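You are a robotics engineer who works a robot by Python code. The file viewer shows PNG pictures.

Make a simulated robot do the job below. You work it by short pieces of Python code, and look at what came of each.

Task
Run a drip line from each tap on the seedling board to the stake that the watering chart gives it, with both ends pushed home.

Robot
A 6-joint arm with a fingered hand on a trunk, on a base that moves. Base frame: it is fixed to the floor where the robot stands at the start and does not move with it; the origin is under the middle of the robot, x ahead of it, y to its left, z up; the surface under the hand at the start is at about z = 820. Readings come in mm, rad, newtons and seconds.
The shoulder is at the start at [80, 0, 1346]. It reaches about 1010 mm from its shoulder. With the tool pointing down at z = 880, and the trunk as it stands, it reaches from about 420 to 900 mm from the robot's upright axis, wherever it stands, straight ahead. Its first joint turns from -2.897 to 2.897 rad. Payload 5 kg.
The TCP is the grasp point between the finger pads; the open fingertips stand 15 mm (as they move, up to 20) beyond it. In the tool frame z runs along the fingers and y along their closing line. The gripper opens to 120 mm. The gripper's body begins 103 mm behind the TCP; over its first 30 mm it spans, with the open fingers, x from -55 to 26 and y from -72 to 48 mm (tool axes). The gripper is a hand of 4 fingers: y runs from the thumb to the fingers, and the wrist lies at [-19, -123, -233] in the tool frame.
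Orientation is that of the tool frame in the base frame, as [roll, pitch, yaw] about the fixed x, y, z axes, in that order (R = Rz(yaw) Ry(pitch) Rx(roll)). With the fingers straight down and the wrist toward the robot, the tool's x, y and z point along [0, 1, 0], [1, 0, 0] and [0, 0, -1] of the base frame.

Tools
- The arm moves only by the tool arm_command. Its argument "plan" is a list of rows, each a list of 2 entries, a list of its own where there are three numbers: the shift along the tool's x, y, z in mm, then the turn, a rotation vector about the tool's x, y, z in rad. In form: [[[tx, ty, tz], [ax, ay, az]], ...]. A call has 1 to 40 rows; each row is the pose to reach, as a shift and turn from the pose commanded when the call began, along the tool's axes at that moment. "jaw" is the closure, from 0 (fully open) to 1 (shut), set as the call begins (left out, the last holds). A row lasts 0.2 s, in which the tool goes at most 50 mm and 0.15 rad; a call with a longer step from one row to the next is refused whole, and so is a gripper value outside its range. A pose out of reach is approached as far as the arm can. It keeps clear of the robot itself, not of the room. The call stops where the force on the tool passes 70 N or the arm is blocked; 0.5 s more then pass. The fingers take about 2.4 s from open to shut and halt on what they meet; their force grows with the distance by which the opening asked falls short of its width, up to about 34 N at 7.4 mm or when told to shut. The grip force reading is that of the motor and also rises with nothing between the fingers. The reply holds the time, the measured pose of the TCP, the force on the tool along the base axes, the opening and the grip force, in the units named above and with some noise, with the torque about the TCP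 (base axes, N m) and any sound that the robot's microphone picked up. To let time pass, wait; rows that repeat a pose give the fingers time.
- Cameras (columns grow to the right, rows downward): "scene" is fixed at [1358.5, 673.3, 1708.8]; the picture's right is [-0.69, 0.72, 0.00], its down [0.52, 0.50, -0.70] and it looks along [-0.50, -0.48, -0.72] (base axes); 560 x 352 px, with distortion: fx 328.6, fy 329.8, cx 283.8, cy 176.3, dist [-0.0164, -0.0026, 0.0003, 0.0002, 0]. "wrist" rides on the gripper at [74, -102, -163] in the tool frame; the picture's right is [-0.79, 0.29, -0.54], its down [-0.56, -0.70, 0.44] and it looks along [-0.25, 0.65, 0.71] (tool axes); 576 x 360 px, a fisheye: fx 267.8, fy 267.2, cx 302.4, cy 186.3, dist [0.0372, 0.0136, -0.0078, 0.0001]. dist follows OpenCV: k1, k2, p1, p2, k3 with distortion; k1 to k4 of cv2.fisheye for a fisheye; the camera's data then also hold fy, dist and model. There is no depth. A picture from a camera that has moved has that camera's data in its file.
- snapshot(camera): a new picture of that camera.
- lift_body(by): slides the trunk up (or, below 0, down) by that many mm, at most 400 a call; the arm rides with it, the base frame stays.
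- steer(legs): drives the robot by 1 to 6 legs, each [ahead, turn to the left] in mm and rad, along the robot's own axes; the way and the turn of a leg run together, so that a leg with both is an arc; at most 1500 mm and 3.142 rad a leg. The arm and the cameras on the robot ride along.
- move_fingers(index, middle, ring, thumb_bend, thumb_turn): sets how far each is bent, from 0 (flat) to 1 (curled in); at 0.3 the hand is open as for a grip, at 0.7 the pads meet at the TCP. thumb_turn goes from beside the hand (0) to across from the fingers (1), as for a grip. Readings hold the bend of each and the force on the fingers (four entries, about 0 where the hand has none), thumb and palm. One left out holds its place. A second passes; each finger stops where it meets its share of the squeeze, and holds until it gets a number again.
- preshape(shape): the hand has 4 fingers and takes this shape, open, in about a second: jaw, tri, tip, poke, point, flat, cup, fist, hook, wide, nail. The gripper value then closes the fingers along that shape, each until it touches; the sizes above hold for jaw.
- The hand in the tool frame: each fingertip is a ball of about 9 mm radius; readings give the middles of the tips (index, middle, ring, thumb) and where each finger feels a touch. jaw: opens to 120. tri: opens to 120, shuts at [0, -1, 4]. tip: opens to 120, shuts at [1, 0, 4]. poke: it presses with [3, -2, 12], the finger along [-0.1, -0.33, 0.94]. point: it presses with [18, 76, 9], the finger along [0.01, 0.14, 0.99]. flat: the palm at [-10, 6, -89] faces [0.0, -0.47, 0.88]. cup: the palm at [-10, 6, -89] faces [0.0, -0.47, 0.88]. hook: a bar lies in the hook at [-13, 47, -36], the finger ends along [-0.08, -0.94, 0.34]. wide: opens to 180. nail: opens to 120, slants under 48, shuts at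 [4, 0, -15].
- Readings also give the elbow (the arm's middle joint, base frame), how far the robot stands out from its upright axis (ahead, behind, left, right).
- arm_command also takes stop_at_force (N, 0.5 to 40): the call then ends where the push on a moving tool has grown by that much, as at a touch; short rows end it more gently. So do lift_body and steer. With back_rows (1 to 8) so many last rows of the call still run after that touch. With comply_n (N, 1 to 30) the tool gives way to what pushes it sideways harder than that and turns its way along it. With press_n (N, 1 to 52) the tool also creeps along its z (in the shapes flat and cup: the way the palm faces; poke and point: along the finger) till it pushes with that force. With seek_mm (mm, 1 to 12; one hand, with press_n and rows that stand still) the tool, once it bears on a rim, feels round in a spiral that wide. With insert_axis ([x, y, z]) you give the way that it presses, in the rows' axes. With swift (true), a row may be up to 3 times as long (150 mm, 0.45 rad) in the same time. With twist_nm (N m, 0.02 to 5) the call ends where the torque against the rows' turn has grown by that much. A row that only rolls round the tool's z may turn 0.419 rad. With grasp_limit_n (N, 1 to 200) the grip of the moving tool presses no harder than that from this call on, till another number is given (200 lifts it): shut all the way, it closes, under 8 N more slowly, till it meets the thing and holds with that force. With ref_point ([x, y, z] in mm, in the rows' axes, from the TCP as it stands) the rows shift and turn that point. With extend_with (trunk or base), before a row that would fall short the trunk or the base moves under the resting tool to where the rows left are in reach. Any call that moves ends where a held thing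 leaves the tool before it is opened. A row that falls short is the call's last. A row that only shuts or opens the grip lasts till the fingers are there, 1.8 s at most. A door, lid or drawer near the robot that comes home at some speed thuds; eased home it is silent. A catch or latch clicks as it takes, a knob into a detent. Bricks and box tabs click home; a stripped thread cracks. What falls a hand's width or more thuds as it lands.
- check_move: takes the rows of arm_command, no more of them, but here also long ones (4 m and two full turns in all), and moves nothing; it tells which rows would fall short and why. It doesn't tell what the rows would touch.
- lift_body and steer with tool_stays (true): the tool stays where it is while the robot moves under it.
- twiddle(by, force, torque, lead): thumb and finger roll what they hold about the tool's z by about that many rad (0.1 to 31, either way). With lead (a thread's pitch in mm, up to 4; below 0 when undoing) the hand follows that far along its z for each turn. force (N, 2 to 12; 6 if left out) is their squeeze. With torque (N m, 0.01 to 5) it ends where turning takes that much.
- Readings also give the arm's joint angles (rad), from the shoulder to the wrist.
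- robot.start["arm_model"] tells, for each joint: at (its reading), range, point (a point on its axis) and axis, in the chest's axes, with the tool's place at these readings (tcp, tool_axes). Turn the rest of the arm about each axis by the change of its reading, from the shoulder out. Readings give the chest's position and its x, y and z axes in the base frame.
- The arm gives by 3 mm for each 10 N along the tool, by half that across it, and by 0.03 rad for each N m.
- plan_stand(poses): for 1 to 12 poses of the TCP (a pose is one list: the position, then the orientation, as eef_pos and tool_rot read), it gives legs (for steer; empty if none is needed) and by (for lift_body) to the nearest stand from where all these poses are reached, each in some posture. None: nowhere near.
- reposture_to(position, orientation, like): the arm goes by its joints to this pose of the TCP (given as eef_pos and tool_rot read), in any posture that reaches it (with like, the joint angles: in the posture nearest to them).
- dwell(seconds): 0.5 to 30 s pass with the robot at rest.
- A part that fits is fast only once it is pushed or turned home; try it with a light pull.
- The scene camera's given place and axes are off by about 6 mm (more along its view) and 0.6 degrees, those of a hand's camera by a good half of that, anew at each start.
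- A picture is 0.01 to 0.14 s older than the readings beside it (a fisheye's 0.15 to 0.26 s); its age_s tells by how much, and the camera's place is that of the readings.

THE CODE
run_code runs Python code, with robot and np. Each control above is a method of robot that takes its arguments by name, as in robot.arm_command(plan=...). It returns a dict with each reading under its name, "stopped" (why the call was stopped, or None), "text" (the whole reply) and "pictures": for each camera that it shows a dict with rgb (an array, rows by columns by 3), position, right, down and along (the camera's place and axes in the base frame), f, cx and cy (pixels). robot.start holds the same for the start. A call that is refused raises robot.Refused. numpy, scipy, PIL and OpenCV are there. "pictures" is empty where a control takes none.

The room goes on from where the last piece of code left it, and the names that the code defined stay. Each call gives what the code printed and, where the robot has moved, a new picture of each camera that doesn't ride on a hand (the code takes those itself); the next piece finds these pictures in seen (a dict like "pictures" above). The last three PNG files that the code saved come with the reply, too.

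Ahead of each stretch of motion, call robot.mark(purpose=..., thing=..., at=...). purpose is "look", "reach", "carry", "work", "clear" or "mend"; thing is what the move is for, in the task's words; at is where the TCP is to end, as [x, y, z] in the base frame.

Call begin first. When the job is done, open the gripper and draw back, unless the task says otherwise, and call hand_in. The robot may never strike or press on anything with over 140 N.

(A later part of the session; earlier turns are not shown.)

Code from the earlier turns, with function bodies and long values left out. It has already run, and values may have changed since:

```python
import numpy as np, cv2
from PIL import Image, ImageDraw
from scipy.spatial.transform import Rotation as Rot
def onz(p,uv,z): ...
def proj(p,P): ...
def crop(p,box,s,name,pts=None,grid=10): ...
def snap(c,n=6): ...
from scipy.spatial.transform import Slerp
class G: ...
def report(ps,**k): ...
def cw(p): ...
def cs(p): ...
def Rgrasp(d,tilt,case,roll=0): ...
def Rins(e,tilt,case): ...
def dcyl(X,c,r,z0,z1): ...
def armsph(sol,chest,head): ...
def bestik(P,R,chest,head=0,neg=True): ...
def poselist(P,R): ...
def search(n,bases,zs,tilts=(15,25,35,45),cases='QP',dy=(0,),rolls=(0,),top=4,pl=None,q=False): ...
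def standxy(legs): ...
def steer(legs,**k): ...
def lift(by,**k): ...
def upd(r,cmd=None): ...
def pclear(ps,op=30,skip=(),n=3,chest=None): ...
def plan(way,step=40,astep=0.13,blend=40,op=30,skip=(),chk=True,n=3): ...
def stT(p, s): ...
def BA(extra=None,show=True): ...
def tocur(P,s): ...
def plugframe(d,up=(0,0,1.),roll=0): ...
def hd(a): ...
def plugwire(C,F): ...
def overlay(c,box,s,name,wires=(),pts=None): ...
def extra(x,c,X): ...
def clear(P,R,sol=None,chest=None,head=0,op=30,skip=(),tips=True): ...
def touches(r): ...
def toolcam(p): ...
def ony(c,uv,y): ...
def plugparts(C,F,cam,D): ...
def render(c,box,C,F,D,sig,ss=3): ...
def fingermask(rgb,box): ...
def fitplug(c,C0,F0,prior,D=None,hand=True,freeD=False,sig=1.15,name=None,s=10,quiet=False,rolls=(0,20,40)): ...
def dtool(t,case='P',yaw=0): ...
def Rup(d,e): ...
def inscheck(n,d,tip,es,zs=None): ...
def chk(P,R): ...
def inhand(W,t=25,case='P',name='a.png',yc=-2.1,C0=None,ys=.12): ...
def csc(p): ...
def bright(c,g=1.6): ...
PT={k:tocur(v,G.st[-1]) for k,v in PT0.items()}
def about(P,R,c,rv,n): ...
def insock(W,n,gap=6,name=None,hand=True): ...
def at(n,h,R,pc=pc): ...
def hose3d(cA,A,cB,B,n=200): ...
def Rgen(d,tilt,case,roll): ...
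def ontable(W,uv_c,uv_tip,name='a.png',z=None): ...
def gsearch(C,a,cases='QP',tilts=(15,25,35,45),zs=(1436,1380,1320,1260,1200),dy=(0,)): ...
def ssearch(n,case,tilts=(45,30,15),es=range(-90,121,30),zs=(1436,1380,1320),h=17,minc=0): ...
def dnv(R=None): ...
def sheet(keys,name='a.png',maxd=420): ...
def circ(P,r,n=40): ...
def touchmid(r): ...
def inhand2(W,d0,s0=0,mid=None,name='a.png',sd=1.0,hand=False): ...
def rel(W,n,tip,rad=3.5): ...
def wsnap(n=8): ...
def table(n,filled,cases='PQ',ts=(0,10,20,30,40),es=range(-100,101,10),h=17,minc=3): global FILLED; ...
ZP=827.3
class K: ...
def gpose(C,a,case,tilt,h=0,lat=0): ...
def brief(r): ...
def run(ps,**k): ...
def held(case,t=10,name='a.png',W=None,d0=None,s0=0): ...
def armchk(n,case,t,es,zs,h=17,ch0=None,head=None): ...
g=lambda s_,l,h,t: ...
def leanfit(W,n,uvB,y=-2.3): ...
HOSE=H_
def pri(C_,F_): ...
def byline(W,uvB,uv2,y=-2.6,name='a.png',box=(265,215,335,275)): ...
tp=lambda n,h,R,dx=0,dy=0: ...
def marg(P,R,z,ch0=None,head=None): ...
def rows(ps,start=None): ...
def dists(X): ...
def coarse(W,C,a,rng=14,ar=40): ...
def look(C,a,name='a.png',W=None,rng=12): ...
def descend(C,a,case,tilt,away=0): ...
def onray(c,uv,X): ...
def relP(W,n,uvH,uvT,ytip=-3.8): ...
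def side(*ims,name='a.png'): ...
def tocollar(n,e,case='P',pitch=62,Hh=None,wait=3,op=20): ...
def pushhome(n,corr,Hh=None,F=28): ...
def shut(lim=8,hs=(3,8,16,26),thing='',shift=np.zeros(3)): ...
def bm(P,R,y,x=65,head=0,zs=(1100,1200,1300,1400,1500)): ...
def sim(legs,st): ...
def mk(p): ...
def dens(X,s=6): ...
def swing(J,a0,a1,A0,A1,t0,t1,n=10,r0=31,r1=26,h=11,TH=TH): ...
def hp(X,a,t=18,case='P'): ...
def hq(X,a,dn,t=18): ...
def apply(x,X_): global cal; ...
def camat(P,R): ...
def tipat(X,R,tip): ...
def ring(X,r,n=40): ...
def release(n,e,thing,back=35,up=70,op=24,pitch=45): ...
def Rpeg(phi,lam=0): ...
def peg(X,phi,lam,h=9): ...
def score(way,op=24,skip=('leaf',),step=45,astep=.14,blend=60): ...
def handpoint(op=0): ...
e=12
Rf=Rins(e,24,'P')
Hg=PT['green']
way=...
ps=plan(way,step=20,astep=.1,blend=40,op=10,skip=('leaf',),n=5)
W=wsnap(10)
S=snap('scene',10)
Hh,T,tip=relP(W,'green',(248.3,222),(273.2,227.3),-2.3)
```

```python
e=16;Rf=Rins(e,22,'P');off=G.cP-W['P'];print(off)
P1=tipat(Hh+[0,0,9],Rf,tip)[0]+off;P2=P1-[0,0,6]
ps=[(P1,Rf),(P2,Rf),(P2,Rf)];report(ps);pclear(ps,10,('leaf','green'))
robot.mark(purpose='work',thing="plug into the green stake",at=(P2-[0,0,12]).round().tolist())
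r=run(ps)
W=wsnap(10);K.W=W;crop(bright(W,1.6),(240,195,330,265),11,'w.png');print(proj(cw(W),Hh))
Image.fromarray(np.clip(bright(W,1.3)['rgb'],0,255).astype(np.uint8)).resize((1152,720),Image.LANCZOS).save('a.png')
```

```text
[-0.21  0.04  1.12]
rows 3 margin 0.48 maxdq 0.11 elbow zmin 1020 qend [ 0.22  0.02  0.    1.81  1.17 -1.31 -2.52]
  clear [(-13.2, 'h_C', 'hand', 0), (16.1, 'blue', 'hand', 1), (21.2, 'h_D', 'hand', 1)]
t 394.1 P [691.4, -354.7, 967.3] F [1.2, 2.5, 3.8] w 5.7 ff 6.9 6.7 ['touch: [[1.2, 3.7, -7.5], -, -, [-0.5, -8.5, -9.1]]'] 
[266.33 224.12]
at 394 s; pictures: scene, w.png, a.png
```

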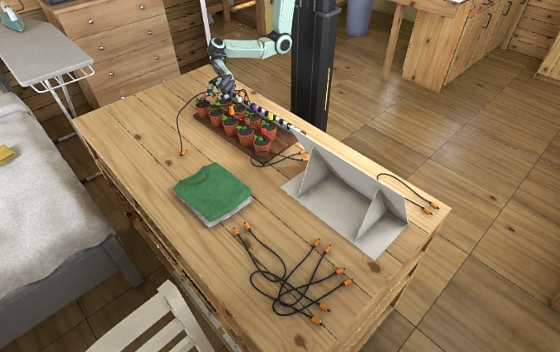

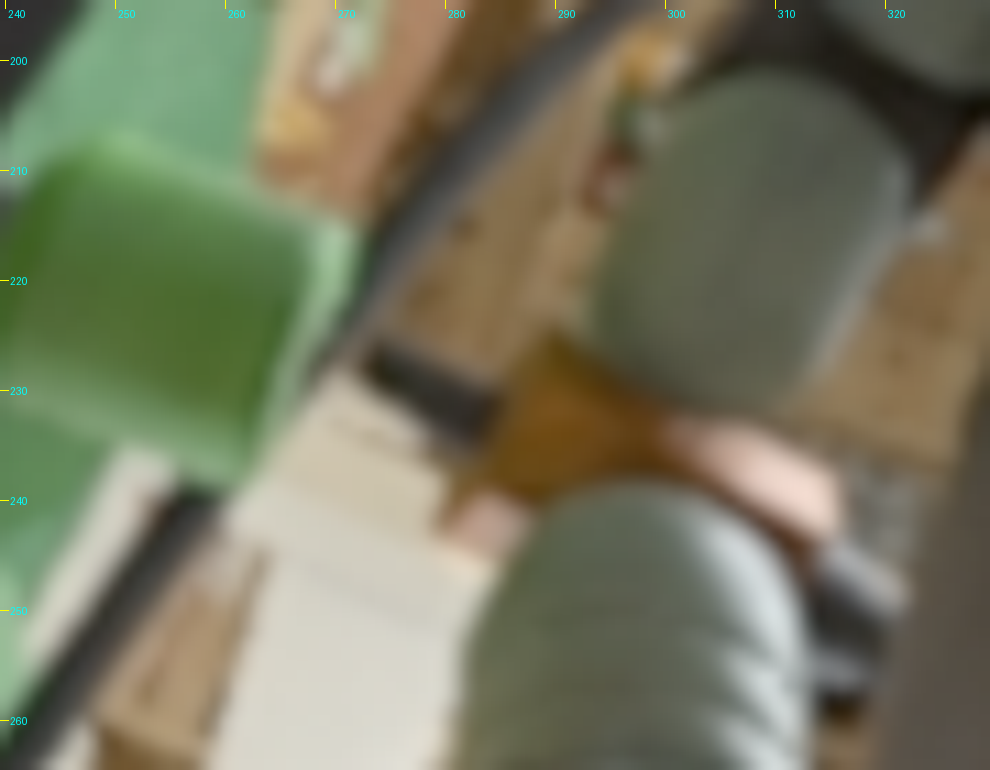

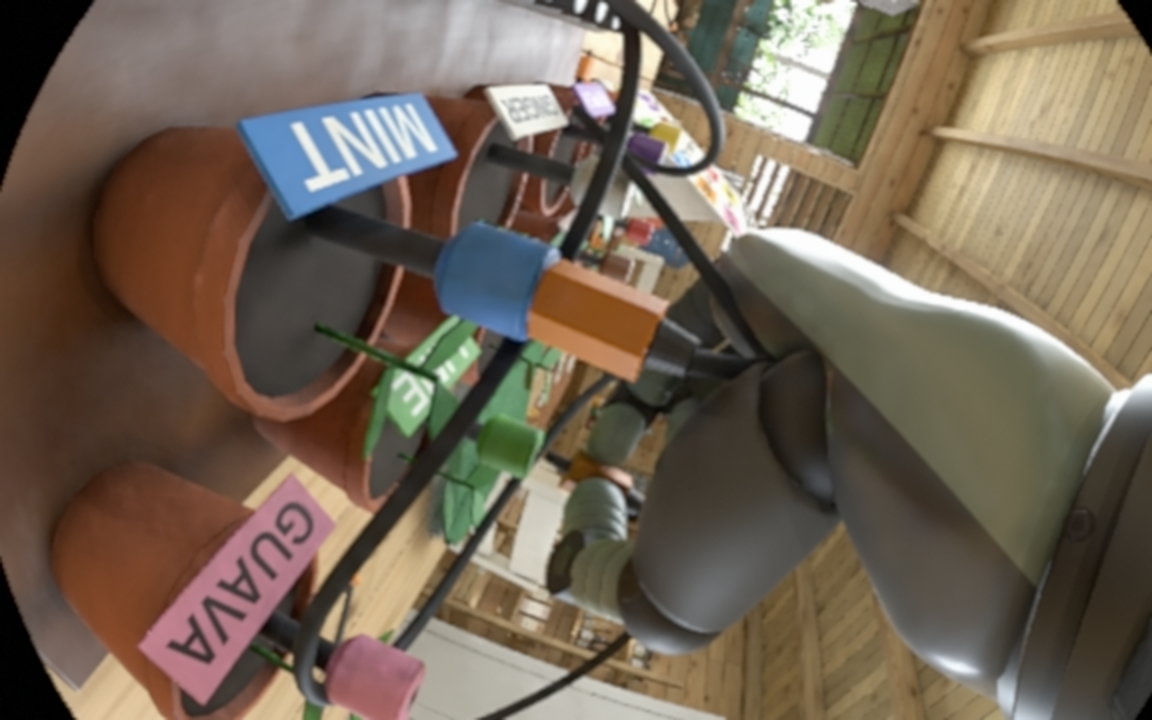

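```python
Hh,T,tip=relP(W,'green',(266.2,226),(272.3,227.8),-2.3)
P=G.cP.copy();R=G.cR
r=run([(P-[0,0,z],R) for z in(2.5,4.5,6,7)],stop_at_force=6)
W=wsnap(10);K.W=W;crop(bright(W,1.6),(240,195,330,265),11,'w.png')
Image.fromarray(np.clip(bright(W,1.3)['rgb'],0,255).astype(np.uint8)).resize((1152,720),Image.LANCZOS).save('a.png')
```

```text
tip tool [22.6 -2.3 -3.6] hole-PT [ 0.9 -0.8  0.6] tip-hole [1.8 2.4 4.2] view [ 0.69  0.72 -0.11]
t 395.1 P [691.4, -353.3, 962.6] F [0.9, 2.5, 7.2] w 4.7 ff 8.1 8.5 ['touch: [[-0.2, 3.9, -7.8], -, -, [1.9, -9.1, -9.4]]']
at 395 s; pictures: scene, w.png, a.png
```

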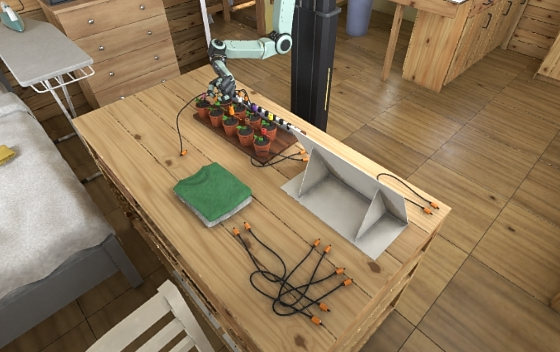

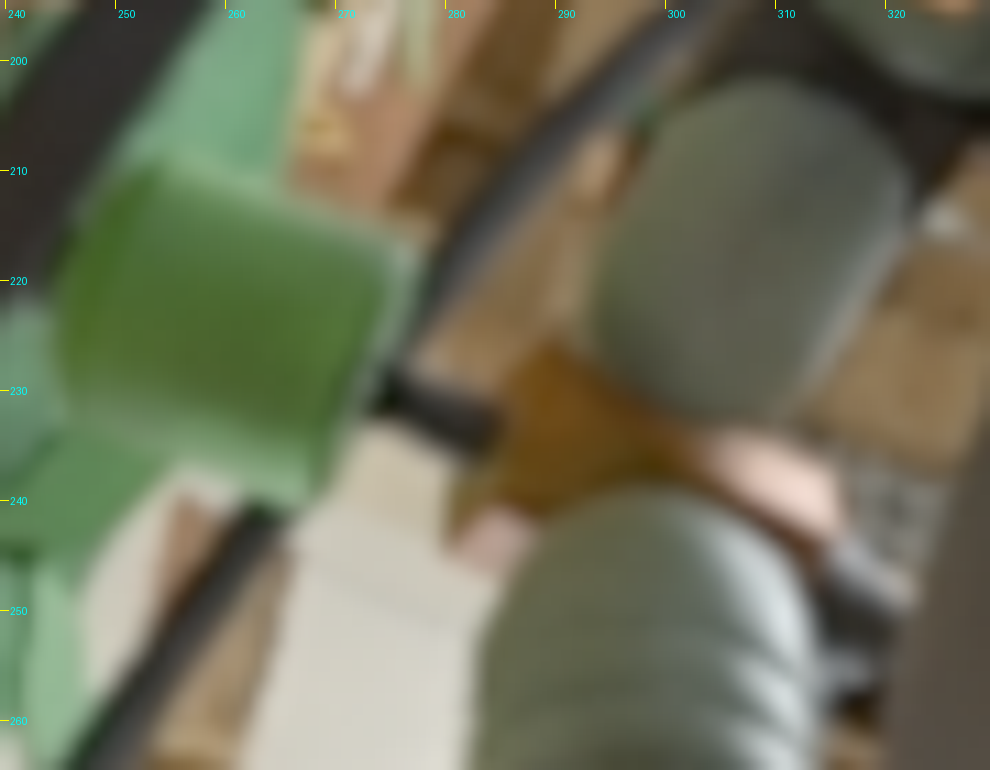

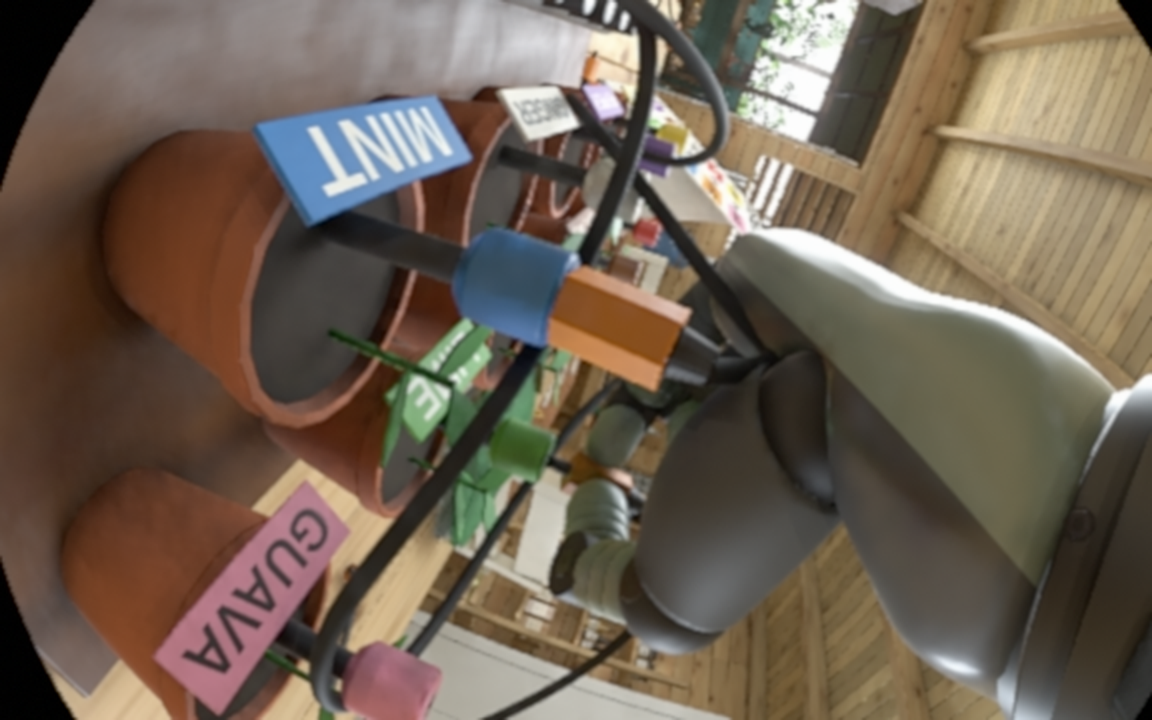

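```python
Hh,T,tip=relP(W,'green',(272,228.8),(273,230),-2.4)
byline(W,(312.5,248.5),(273,230),y=-2.4,name=None)
print('cP-P',(G.cP-W['P']).round(1),np.degrees(Rot.from_matrix(W['R']@G.cR.T).as_rotvec()).round(2))
```

```text
tip tool [20.9 -2.4 -1.7] hole-PT [-0.6  0.6 -0.1] tip-hole [3.  2.3 0.6] view [ 0.69  0.72 -0.1 ]
C [ 0.5 -2.4 -6.2] tilt 12.4 tip [20.5 -2.4 -1.8] len 32.0
cP-P [ 0.7 -2.  -2.8] [-0.49  0.25 -0.16]
at 395 s; pictures: none, as the robot has not moved
```

```python
P=G.cP+np.array([-2.4,-1.8,0.3]);R=G.cR
r=run([((G.cP+P)/2,R),(P,R),(P,R)])
W=wsnap(10);K.W=W;crop(bright(W,1.6),(240,195,330,265),11,'w.png');print(r['fingertips'])
```

```text
t 395.8 P [688.8, -355.8, 962.6] F [2.2, 4.8, 6.9] w 4.3 ff 7.3 8.0 ['touch: [[1.7, 3.8, -8.6], -, -, [2.0, -9.1, -9.0]]'] 
[[4.8, 9.9, -13.9], [-11.1, -2.4, -69.5], [-32.7, -4.5, -77.3], [2.2, -15.9, -16.1]]
at 396 s; pictures: scene, w.png
```

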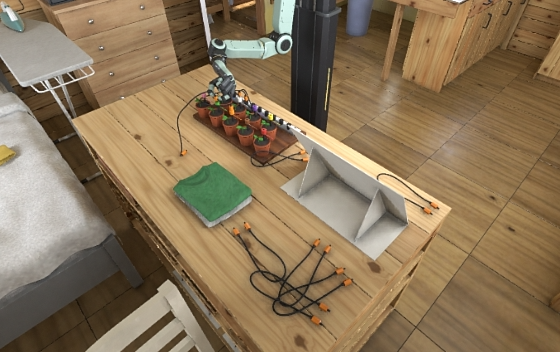

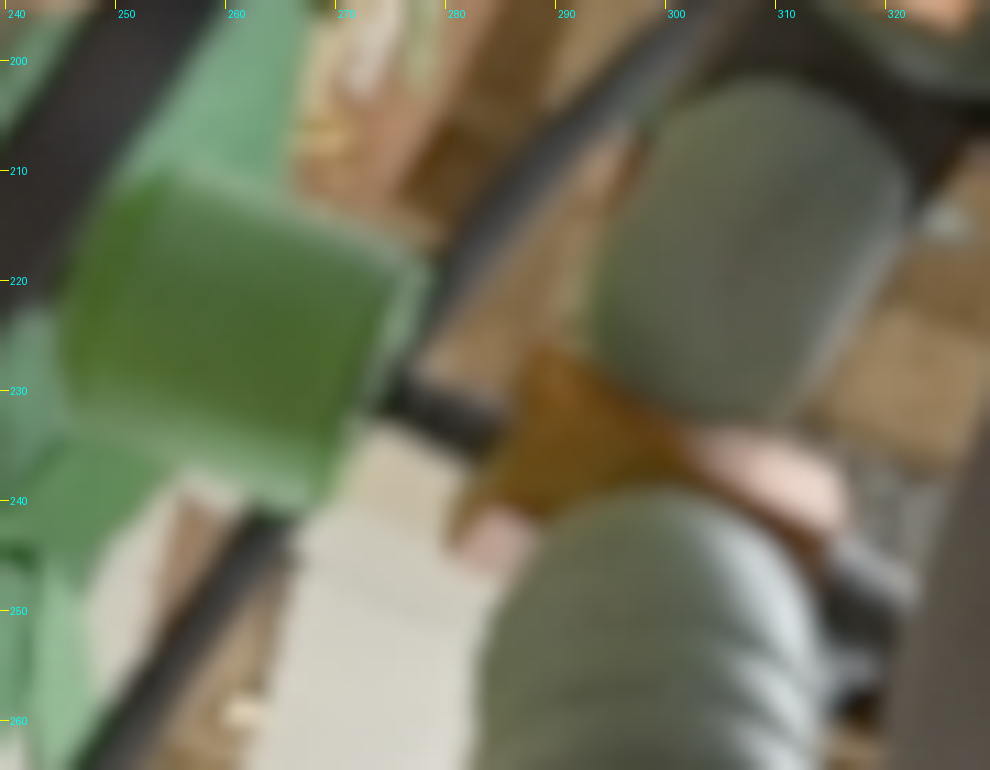

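```python
Hh,T,tip=relP(W,'green',(272.6,229),(273.3,230.2),-3.0)
c=cw(W);X=onray(c,(381,179),PT['blue']+[0,10,50]);print('contact',X.round(),'tool',(W['R'].T@(X-W['P'])).round(),'boot',onray(c,(355,184),PT['blue']+[0,0,31]).round())
for n in('blue','pink'): print(n,proj(c,PT[n]).round(1))
print(np.degrees(Rot.from_matrix(W['R']@G.cR.T).as_rotvec()).round(2),(G.cP-W['P']).round(1))
```

```text
tip tool [21.  -3.  -2.6] hole-PT [-0.1  0.1  0.6] tip-hole [1.8 0.9 0.6] view [ 0.69  0.71 -0.09]
contact [ 595. -399.  987.] tool [  18.  -17. -104.] boot [ 595. -411.  976.]
blue [275.6 151.2]
pink [211.1 350.8]
[-0.5   0.37 -0.33] [-1.9 -2.8 -2.8]
at 396 s; pictures: none, as the robot has not moved
```

```python
P0=G.cP.copy();R=G.cR
r=run([(P0+[-1.5,-.9,-.5],R),(P0+[-1.8,-1.1,-2],R),(P0+[-1.8,-1.1,-3.8],R),(P0+[-1.8,-1.1,-3.8],R)])
W=wsnap(10);K.W=W;crop(bright(W,1.6),(240,195,330,265),11,'w.png');print(r['fingertips'])
```

```text
t 396.8 P [688.2, -357.1, 960.1] F [1.9, 6.6, 11.6] w 4.0 ff 9.5 7.1 ['touch: [[6.5, 5.5, -7.6], -, -, [1.4, -9.5, -8.7]]'] 
[[5.3, 11.2, -12.7], [-11.1, -2.4, -69.5], [-32.7, -4.5, -77.3], [2.2, -15.9, -16.1]]
at 397 s; pictures: scene, w.png
```

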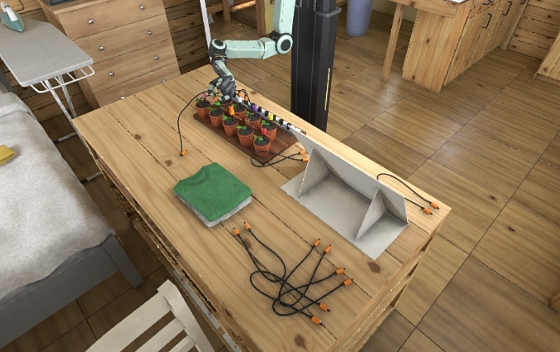

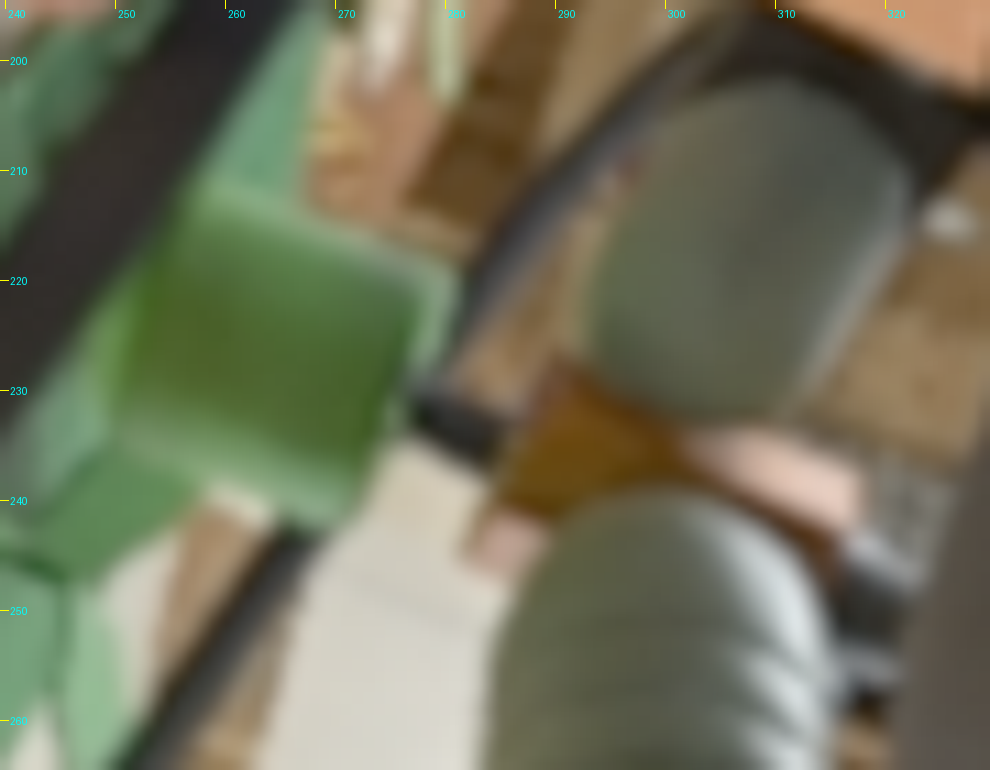

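```python
c=cw(W);Hh=onray(c,(275.8,230.7),PT['green']);print(Hh-PT['green'])
for y in(-2.0,-2.5,-3.):
    byline(W,(314.5,249),(277,232),y=y,name=None);d=W['R']@K.d;Cw=W['P']+W['R']@K.Ch;print(y,'centre-hole',(Cw-Hh).round(1),'tip-hole',(Cw+20.5*d-Hh).round(1),'lean',d.round(2))
print(np.degrees(Rot.from_matrix(W['R']@G.cR.T).as_rotvec()).round(2),(G.cP-W['P']).round(1))
byline(W,(314.5,249),(277,232),y=-2.5,box=(268,215,335,270))
```

```text
[-0.31  0.24 -0.44]
C [-1.2 -2.  -6.1] tilt 13.6 tip [18.8 -2.  -1.3] len 30.3
-2.0 centre-hole [ 4.   1.3 20.1] tip-hole [ 0.9  0.3 -0.2] lean [-0.15 -0.05 -0.99]
C [-0.8 -2.5 -6.9] tilt 13.6 tip [19.2 -2.5 -2.1] len 30.1
-2.5 centre-hole [ 3.3  0.6 20. ] tip-hole [ 0.2 -0.5 -0.2] lean [-0.15 -0.05 -0.99]
C [-0.3 -3.  -7.7] tilt 13.6 tip [19.6 -3.  -2.9] len 30.0
-3.0 centre-hole [ 2.6 -0.2 19.9] tip-hole [-0.5 -1.2 -0.3] lean [-0.15 -0.05 -0.99]
[-0.66  0.68 -0.45] [-0.9 -1.8 -3.3]
C [-0.8 -2.5 -6.9] tilt 13.6 tip [19.2 -2.5 -2.1] len 30.1
at 397 s; pictures: a.png
```

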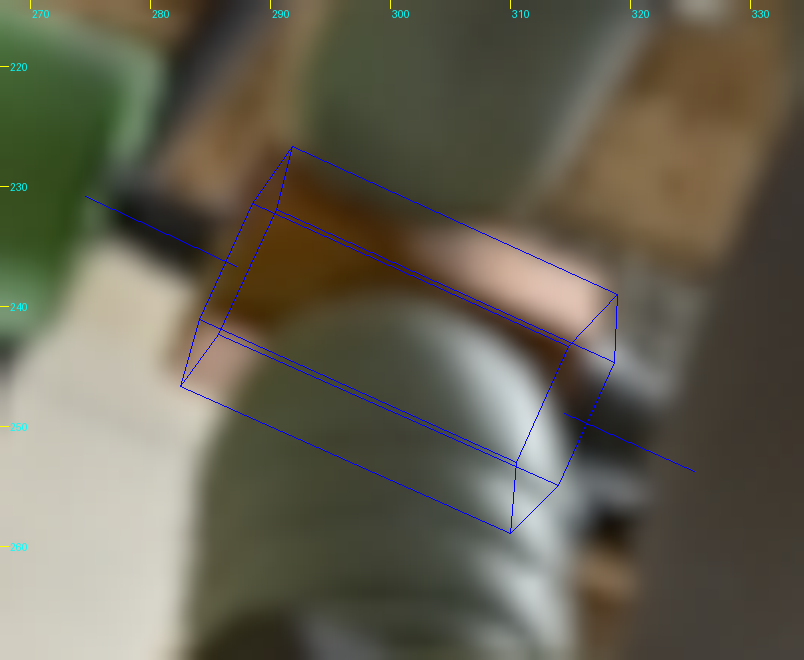

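```python
Ch=K.Ch.copy();Rt=Rins(16,31,'P');c0=G.cP+G.cR@Ch;c1=Hh+[0.8,0.2,16.0];sl=Slerp([0,1],Rot.from_matrix([G.cR,Rt]));print((c0-Hh).round(1))
ps=[]
for t in(.15,.3,.5,.7,.85,1,1):
    R=sl(t).as_matrix();ps.append((c0+(c1-c0)*t-R@Ch,R))
report(ps);r=run(ps)
W=wsnap(10);K.W=W;crop(bright(W,1.6),(240,195,330,265),11,'w.png');print(r['fingertips'],(W['P']+W['R']@Ch-Hh).round(1))
Image.fromarray(np.clip(bright(W,1.3)['rgb'],0,255).astype(np.uint8)).resize((1152,720),Image.LANCZOS).save('a.png')
```

```text
[ 2.4 -1.3 16.6]
rows 7 margin 0.47 maxdq 0.04 elbow zmin 1021 qend [ 0.21  0.06  0.    1.83  1.05 -1.4  -2.36]
t 398.4 P [686.3, -357.2, 956.7] F [2.3, 2.5, 2.3] w 3.6 ff 9.8 8.2 ['touch: [[5.4, 5.3, -6.9], -, -, [3.3, -9.1, -8.3]]'] 
[[5.3, 11.2, -12.7], [-11.1, -2.4, -69.5], [-32.7, -4.5, -77.3], [1.1, -16.2, -15.4]] [ 3.3  1.4 17.2]
at 399 s; pictures: scene, w.png, a.png
```

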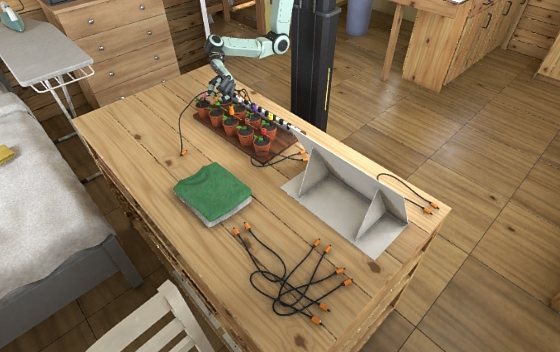

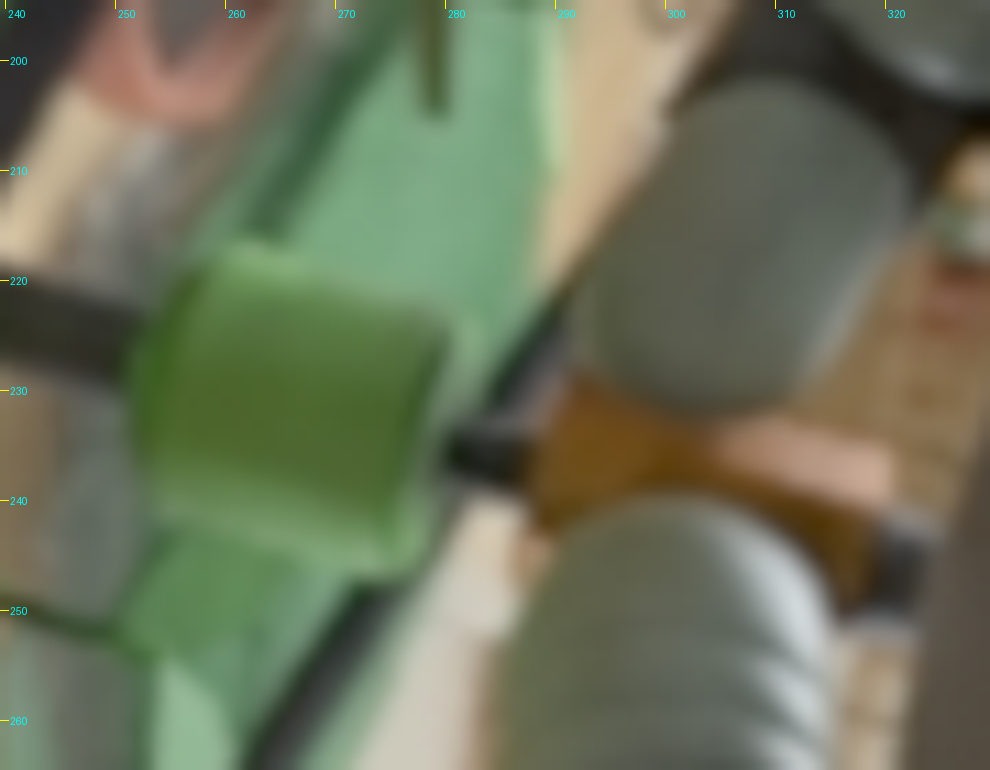

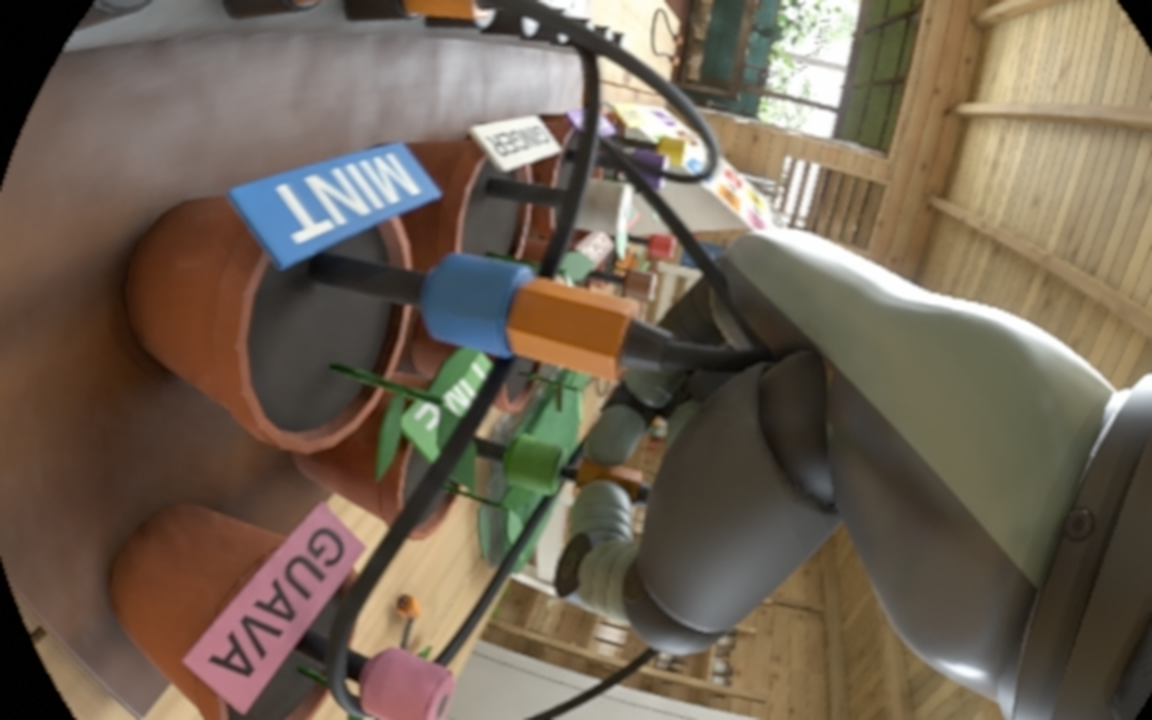

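```python
r=run([(G.cP,G.cR)]*5,press_n=9,insert_axis=dnv())
W=wsnap(12);K.W=W;crop(bright(W,1.6),(250,205,330,265),12,'w.png');print(r['fingertips'],(W['P']+W['R']@Ch-Hh).round(1))
S=snap('scene',12);crop(bright(S,1.3),(170,70,240,130),14,'s.png')
```

```text
t 399.9 P [685.0, -356.9, 955.4] F [1.9, 2.6, 6.7] w 3.7 ff 9.4 8.3 ['mean force: [2.77, 1.75, 6.38]', 'touch: [[4.0, 4.9, -7.6], -, -, [3.5, -9.9, -7.7]]'] 
[[5.3, 11.2, -12.7], [-11.1, -2.4, -69.5], [-32.7, -4.5, -77.3], [1.1, -16.2, -15.4]] [ 2.4  1.8 15.3]
at 400 s; pictures: scene, w.png, s.png
```

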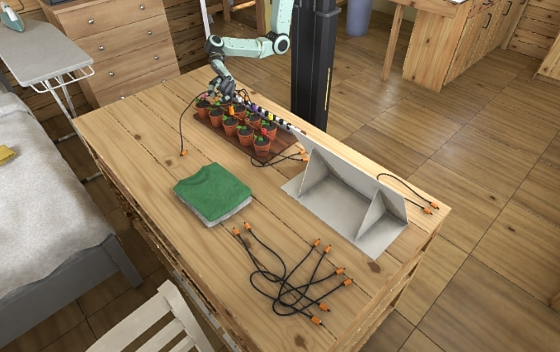

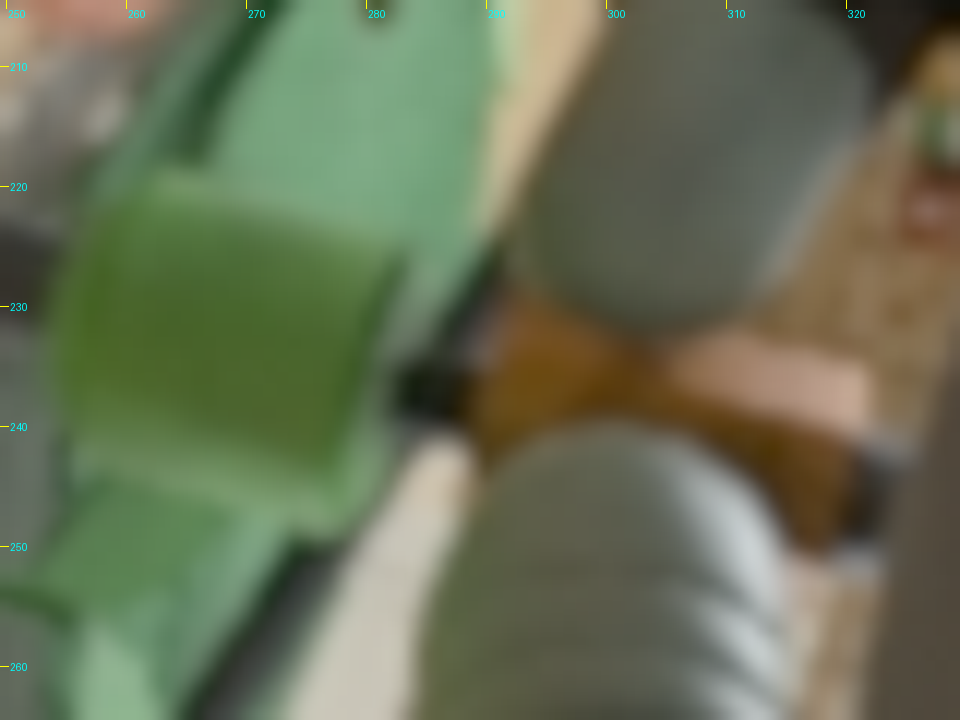

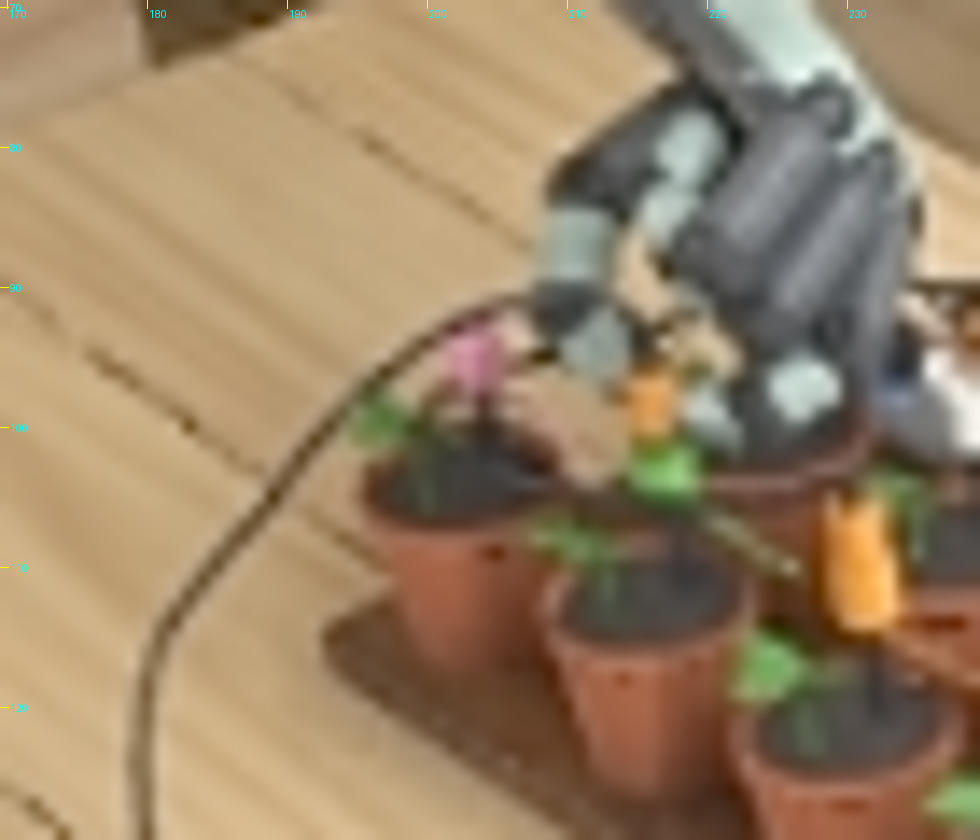

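```python
Hh=onray(cw(W),(281.5,236.5),PT['green']);print(Hh-PT['green'])
e_=tocollar('green',18,pitch=60,Hh=Hh+[0.8,-0.5,0],op=18,wait=2)
```

```text
[-0.4   0.48  0.33]
rows 7 margin 0.19 maxdq 0.15 elbow zmin 1023 qend [ 0.12  0.33  0.    1.73  0.83 -1.81 -1.88]
  clear [(-16.9, 'h_C', 'hand', 2), (16.6, 'blue', 'hand', 0), (19.7, 'h_D', 'hand', 0)]
t 403.2 P [686.5, -356.1, 969.2] F [0.3, 0.0, 0.5] w 19.6 ff 0.0 0.0 [] 
pc-hole [-1.4  0.1 31.6]
at 403 s; pictures: scene, a.png
```

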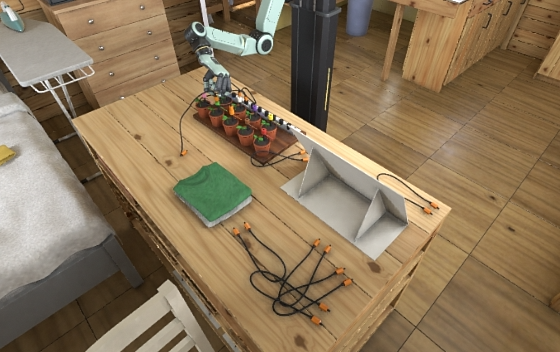

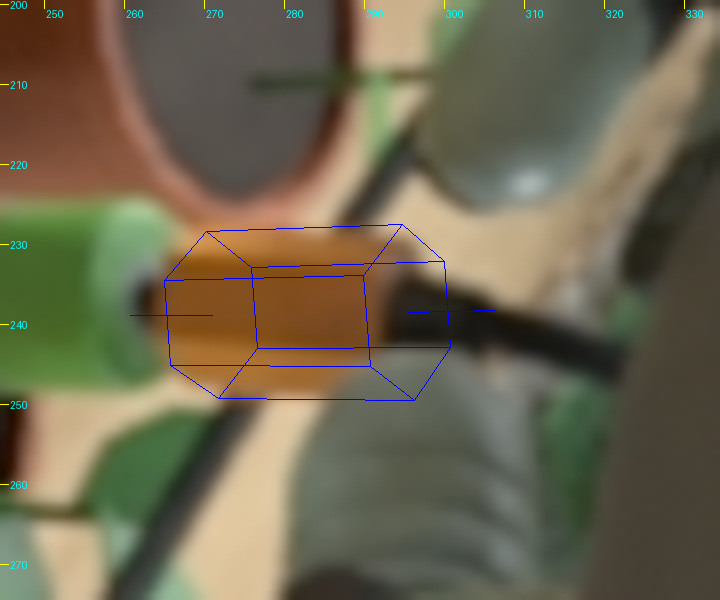

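```python
r=pushhome('green',np.array([1.0,-0.5,0]),Hh)
```

```text
t 404.1 P [688.7, -356.2, 968.6] F [-0.3, -0.7, 0.0] w 5.3 ff 4.1 4.0 ['touch: [[4.6, 6.1, -4.7], -, -, [5.4, -9.3, -6.2]]'] 
t 406.2 P [688.3, -356.1, 957.7] F [-1.7, 0.8, 27.2] w 7.8 ff 32.9 34.8 ['mean force: [0.01, 0.28, 18.47]', 'touch: [[4.9, 5.5, -8.0], -, -, [4.2, -8.1, -11.4]]', 'heard: snap'] 
pc-hole [ 0.9 -1.  20.7] SNAP
at 406 s; pictures: scene, a.png
```

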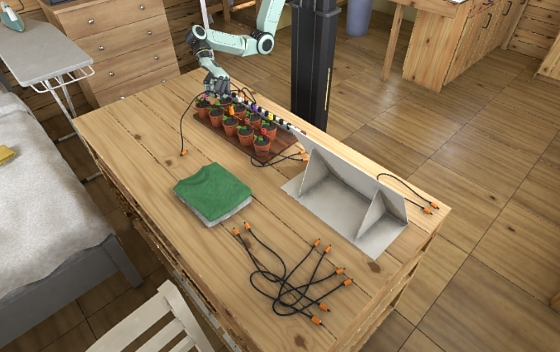

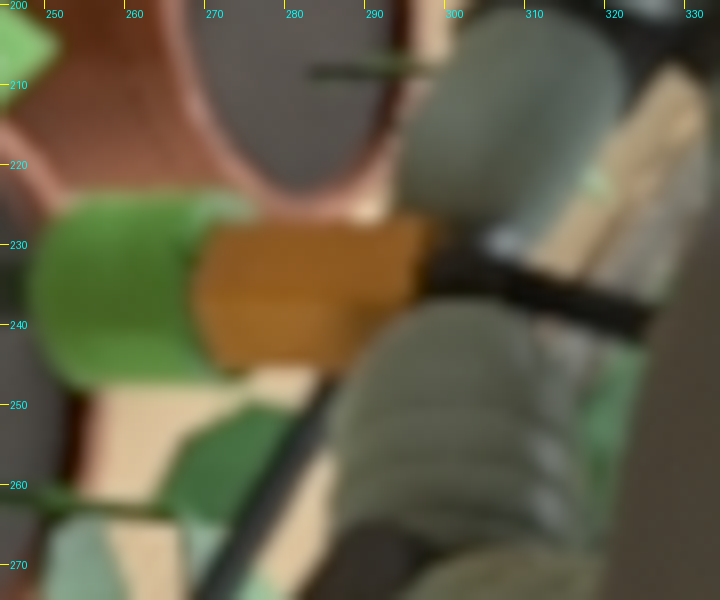

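```python
r=release('green',18,'plug in the green stake',back=28,up=75,op=24,pitch=58)
W=wsnap(10);S=snap('scene',16)
Image.fromarray(np.clip(bright(W,1.2)['rgb'],0,255).astype(np.uint8)).resize((1152,720),Image.LANCZOS).save('w.png');crop(bright(S,1.3),(160,70,280,170),9,'s.png')
```

```text
rows 9 margin 0.08 maxdq 0.07 elbow zmin 1051 qend [ 0.15  0.34  0.    1.91  0.89 -1.93 -1.77]
t 408.5 P [662.7, -366.6, 1029.8] F [-0.3, 0.0, -0.3] w 24.7 ff 0.1 0.0 []
at 408 s; pictures: scene, w.png, s.png
```

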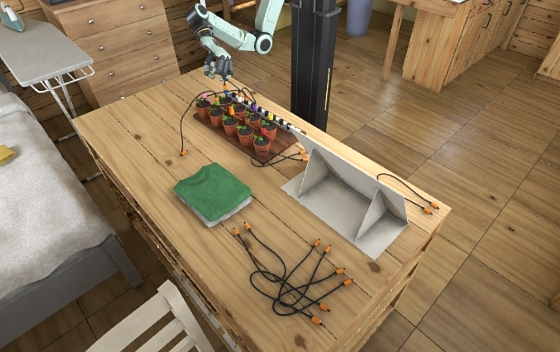

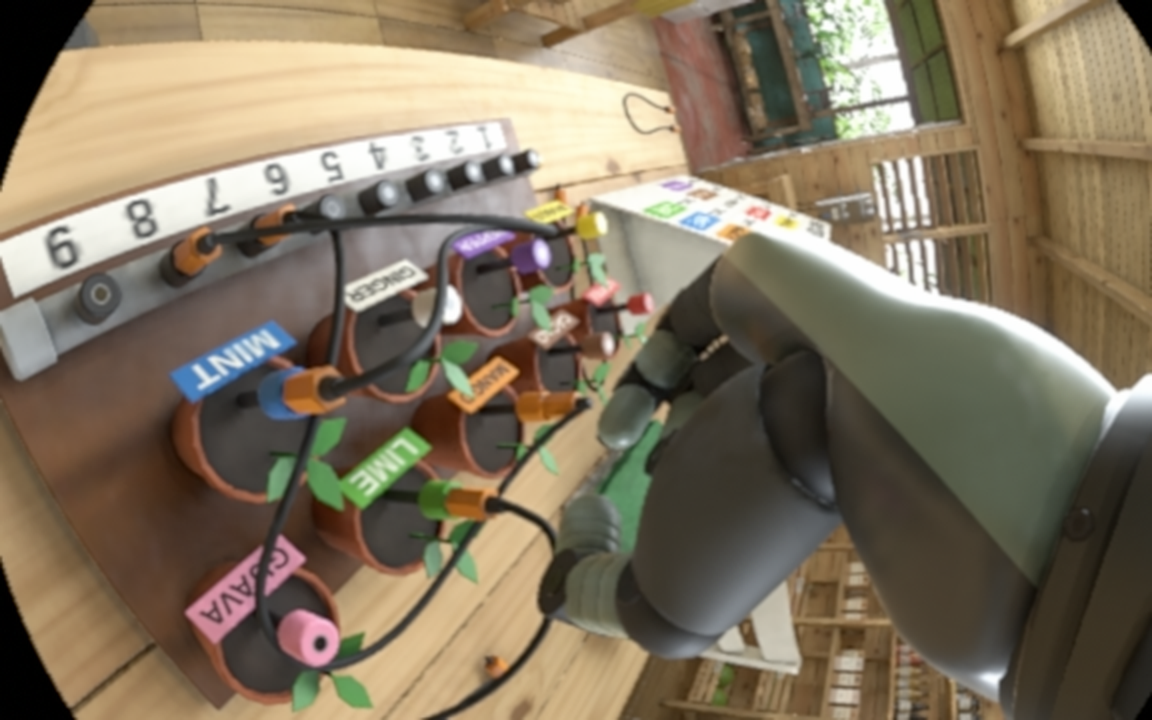

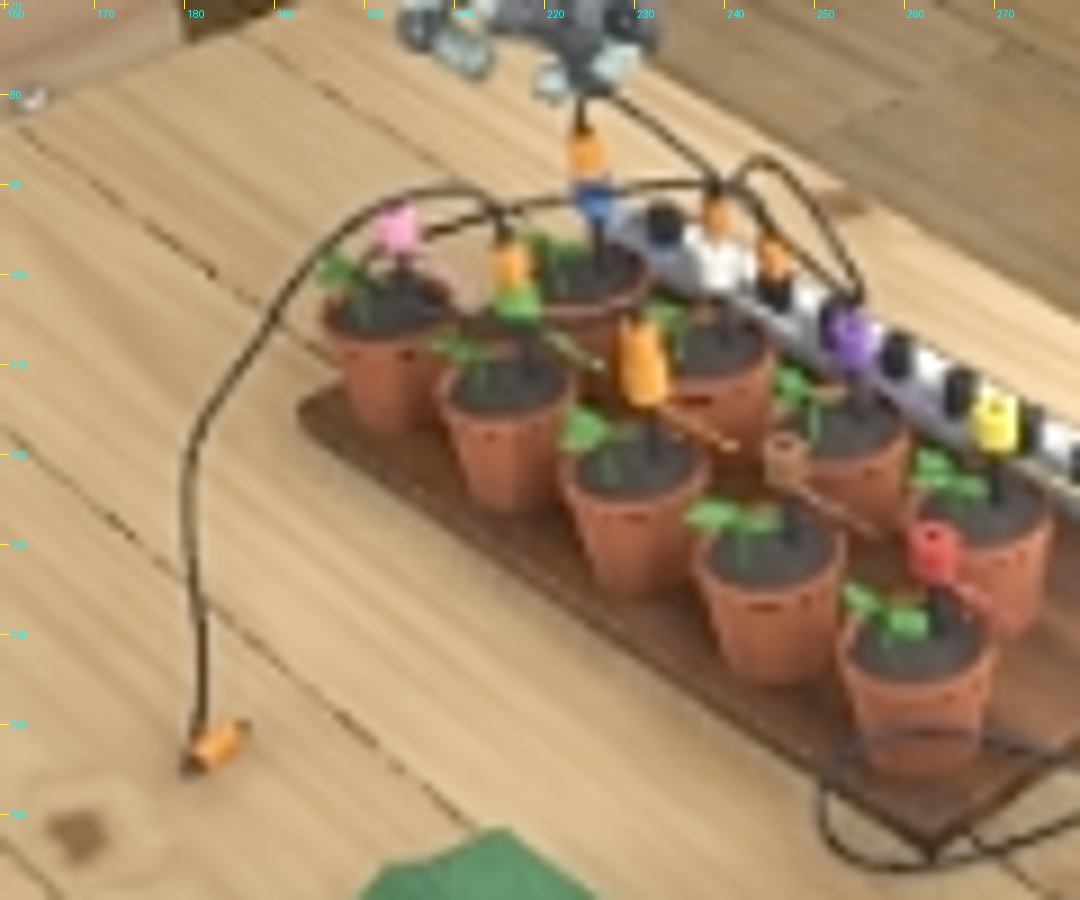

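```python
s_=csc(S);c=cw(W)
J=onz(s_,(180.5,155),ZP);T_=onz(s_,(186.8,149.7),ZP);Eb=onz(s_,(183.8,152.3),ZP);print(J,T_,Eb,np.degrees(np.arctan2(*(T_-J)[1::-1])),onz(c,(248,333),ZP))
print('E');hose3d(c,[(252,253),(268,259),(277,272),(273,310),(255,335),(235,348),(212,359)],s_,[(215,94),(212,91),(206,91),(199,94),(193,100),(187,109),(182,117),(180.5,125),(181.5,135),(182,148)])
print('C1');hose3d(c,[(170,193),(195,183),(213,166),(221,145),(222,125),(230,116),(245,114),(262,116),(275,116)],s_,[(224,82),(225,79),(229,81),(235,86),(243,93),(250,99),(255,103)])
print('C2');hose3d(c,[(110,119),(140,114),(170,111),(200,109),(230,109),(255,111),(275,116)],s_,[(239,91),(241,89),(244,87),(247,88.5),(251,94),(254,100),(255,103)])
```

```text
[ 925.98 -312.12  827.3 ] [ 889.37 -320.88  827.3 ] [ 907.23 -316.27  827.3 ] -166.55757640006706 [ 902.22 -320.37  827.3 ]
E
[252. 253.] []
[268. 259.] [(np.float64(0.3), [689.0, -358.0, 988.0])]
[277. 272.] [(np.float64(1.2), [697.0, -365.0, 998.0])]
[273. 310.] [(np.float64(2.5), [724.0, -387.0, 994.0])]
[255. 335.] [(np.float64(3.3), [743.0, -406.0, 977.0])]
[235. 348.] [(np.float64(3.8), [749.0, -422.0, 960.0]), (np.float64(8.5), [880.0, -366.0, 843.0])]
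[212. 359.] [(np.float64(4.2), [754.0, -440.0, 940.0]), (np.float64(7.9), [854.0, -407.0, 841.0])]
C1
[170. 193.] [(np.float64(0.2), [593.0, -411.0, 980.0])]
[195. 183.] [(np.float64(1.1), [592.0, -400.0, 995.0])]
[213. 166.] [(np.float64(2.0), [590.0, -378.0, 994.0])]
[221. 145.] [(np.float64(3.1), [582.0, -346.0, 976.0])]
[222. 125.] [(np.float64(4.3), [569.0, -305.0, 948.0])]
[230. 116.] [(np.float64(5.2), [564.0, -273.0, 934.0])]
[245. 114.] [(np.float64(5.9), [568.0, -245.0, 934.0])]
[262. 116.] []
[275. 116.] []
C2
[110. 119.] [(np.float64(0.3), [525.0, -396.0, 913.0])]
[140. 114.] [(np.float64(0.9), [532.0, -377.0, 930.0])]
[170. 111.] [(np.float64(1.4), [539.0, -358.0, 946.0])]
[200. 109.] [(np.float64(1.8), [547.0, -338.0, 961.0])]
[230. 109.] [(np.float64(2.3), [556.0, -316.0, 974.0]), (np.float64(5.6), [556.0, -259.0, 926.0])]
[255. 111.] [(np.float64(2.9), [566.0, -293.0, 983.0]), (np.float64(4.4), [568.0, -259.0, 960.0])]
[275. 116.] [(np.float64(2.9), [578.0, -279.0, 994.0]), (np.float64(4.3), [580.0, -245.0, 973.0])]
at 408 s; pictures: none, as the robot has not moved
```

```python
HOSE['C']=dens(np.array([[595,-410,978],[592,-400,995],[590,-378,994],[582,-346,976],[569,-305,948],[564,-273,934],[568,-245,934],[578,-232,952],[577,-255,975],[566,-293,983],[556,-316,974],[539,-358,946],[525,-400,912]],float))
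HOSE['E']=dens(np.array([[682,-361,975],[689,-360,990],[697,-365,998],[724,-387,994],[743,-406,977],[754,-440,940],[780,-465,895],[820,-450,860],[854,-407,843],[880,-366,838]],float))
IX=np.array([-.1,48.9,5.1]);Eb=np.array([905,-318,ZP]);ab=194
def pushpose(X,a,t,F=IX,h=11.5): R=Rgrasp(a,t,'P');return (np.r_[X[:2],820.5+h]-R@F,R)
O=Eb-4*hd(ab)
P1,R1=pushpose(O+29*hd(228),80,10)
way=[(np.array([740,-345,1050.]),Rgrasp(150,45,'P')),(P1+[0,0,120],R1),(P1+[0,0,45],R1)]
ps=plan(way,step=40,astep=.14,blend=50,op=70,skip=('leaf',),n=4);print(len(ps))
arc=[pushpose(O+25*hd(t),80,10) for t in(228,190,150,110)];report(arc,) if False else None
print([(marg(P,R,G.chest[2]),clear(P,R,bestik(P,R,G.chest,G.head),G.chest,G.head,op=80,skip=('leaf',))[:2]) for P,R in arc])
```

```text
rows 24 margin -0.01 maxdq 0.14 elbow zmin 1059 qend [-0.14  0.49  0.    1.26 -0.05 -1.09  0.37]
Traceback (most recent call last):
  File "code261", line 8, in <module>
    ps=plan(way,step=40,astep=.14,blend=50,op=70,skip=('leaf',),n=4);print(len(ps))
                                                                           ~~~^^^^
TypeError: object of type 'NoneType' has no len()
at 408 s; pictures: scene
```

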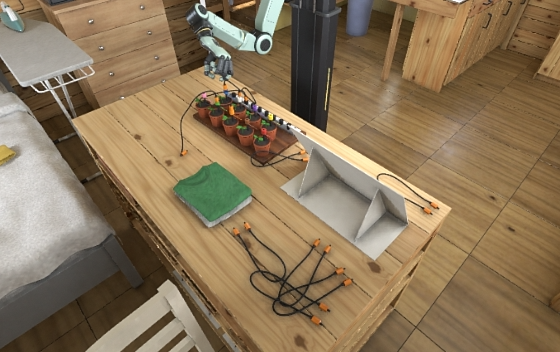

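```python
way=[(np.array([745,-345,1050.]),Rgrasp(155,-18,'P')),(P1+[0,0,120],R1),(P1+[0,0,45],R1)]
ps=plan(way,step=40,astep=.14,blend=50,op=70,skip=('leaf',),n=4);print(len(ps))
arc=[pushpose(O+25*hd(t),80,10) for t in(228,190,150,110)]
print([(marg(P,R,G.chest[2]),clear(P,R,bestik(P,R,G.chest,G.head),G.chest,G.head,op=80,skip=('leaf',))[:2]) for P,R in arc])
```

```text
rows 19 margin 0.10 maxdq 0.15 elbow zmin 1055 qend [-0.14  0.49  0.    1.26 -0.05 -1.09  0.37]
  clear [(19.8, 'h_E', 'hand', 11), (48.0, 'pots', 'hand', 18), (53.9, 'green', 'hand', 11), (61.2, 'h_C', 'arm', 18)]
19
[(0.92, [(2.0, 'h_E', 'hand'), (33.8, 'h_C', 'arm')]), (0.95, [(6.1, 'h_E', 'hand'), (27.8, 'board', 'hand')]), (0.92, [(18.6, 'h_E', 'hand'), (30.2, 'board', 'hand')]), (0.84, [(32.0, 'h_E', 'hand'), (39.1, 'table', 'hand')])]
at 408 s; pictures: scene
```

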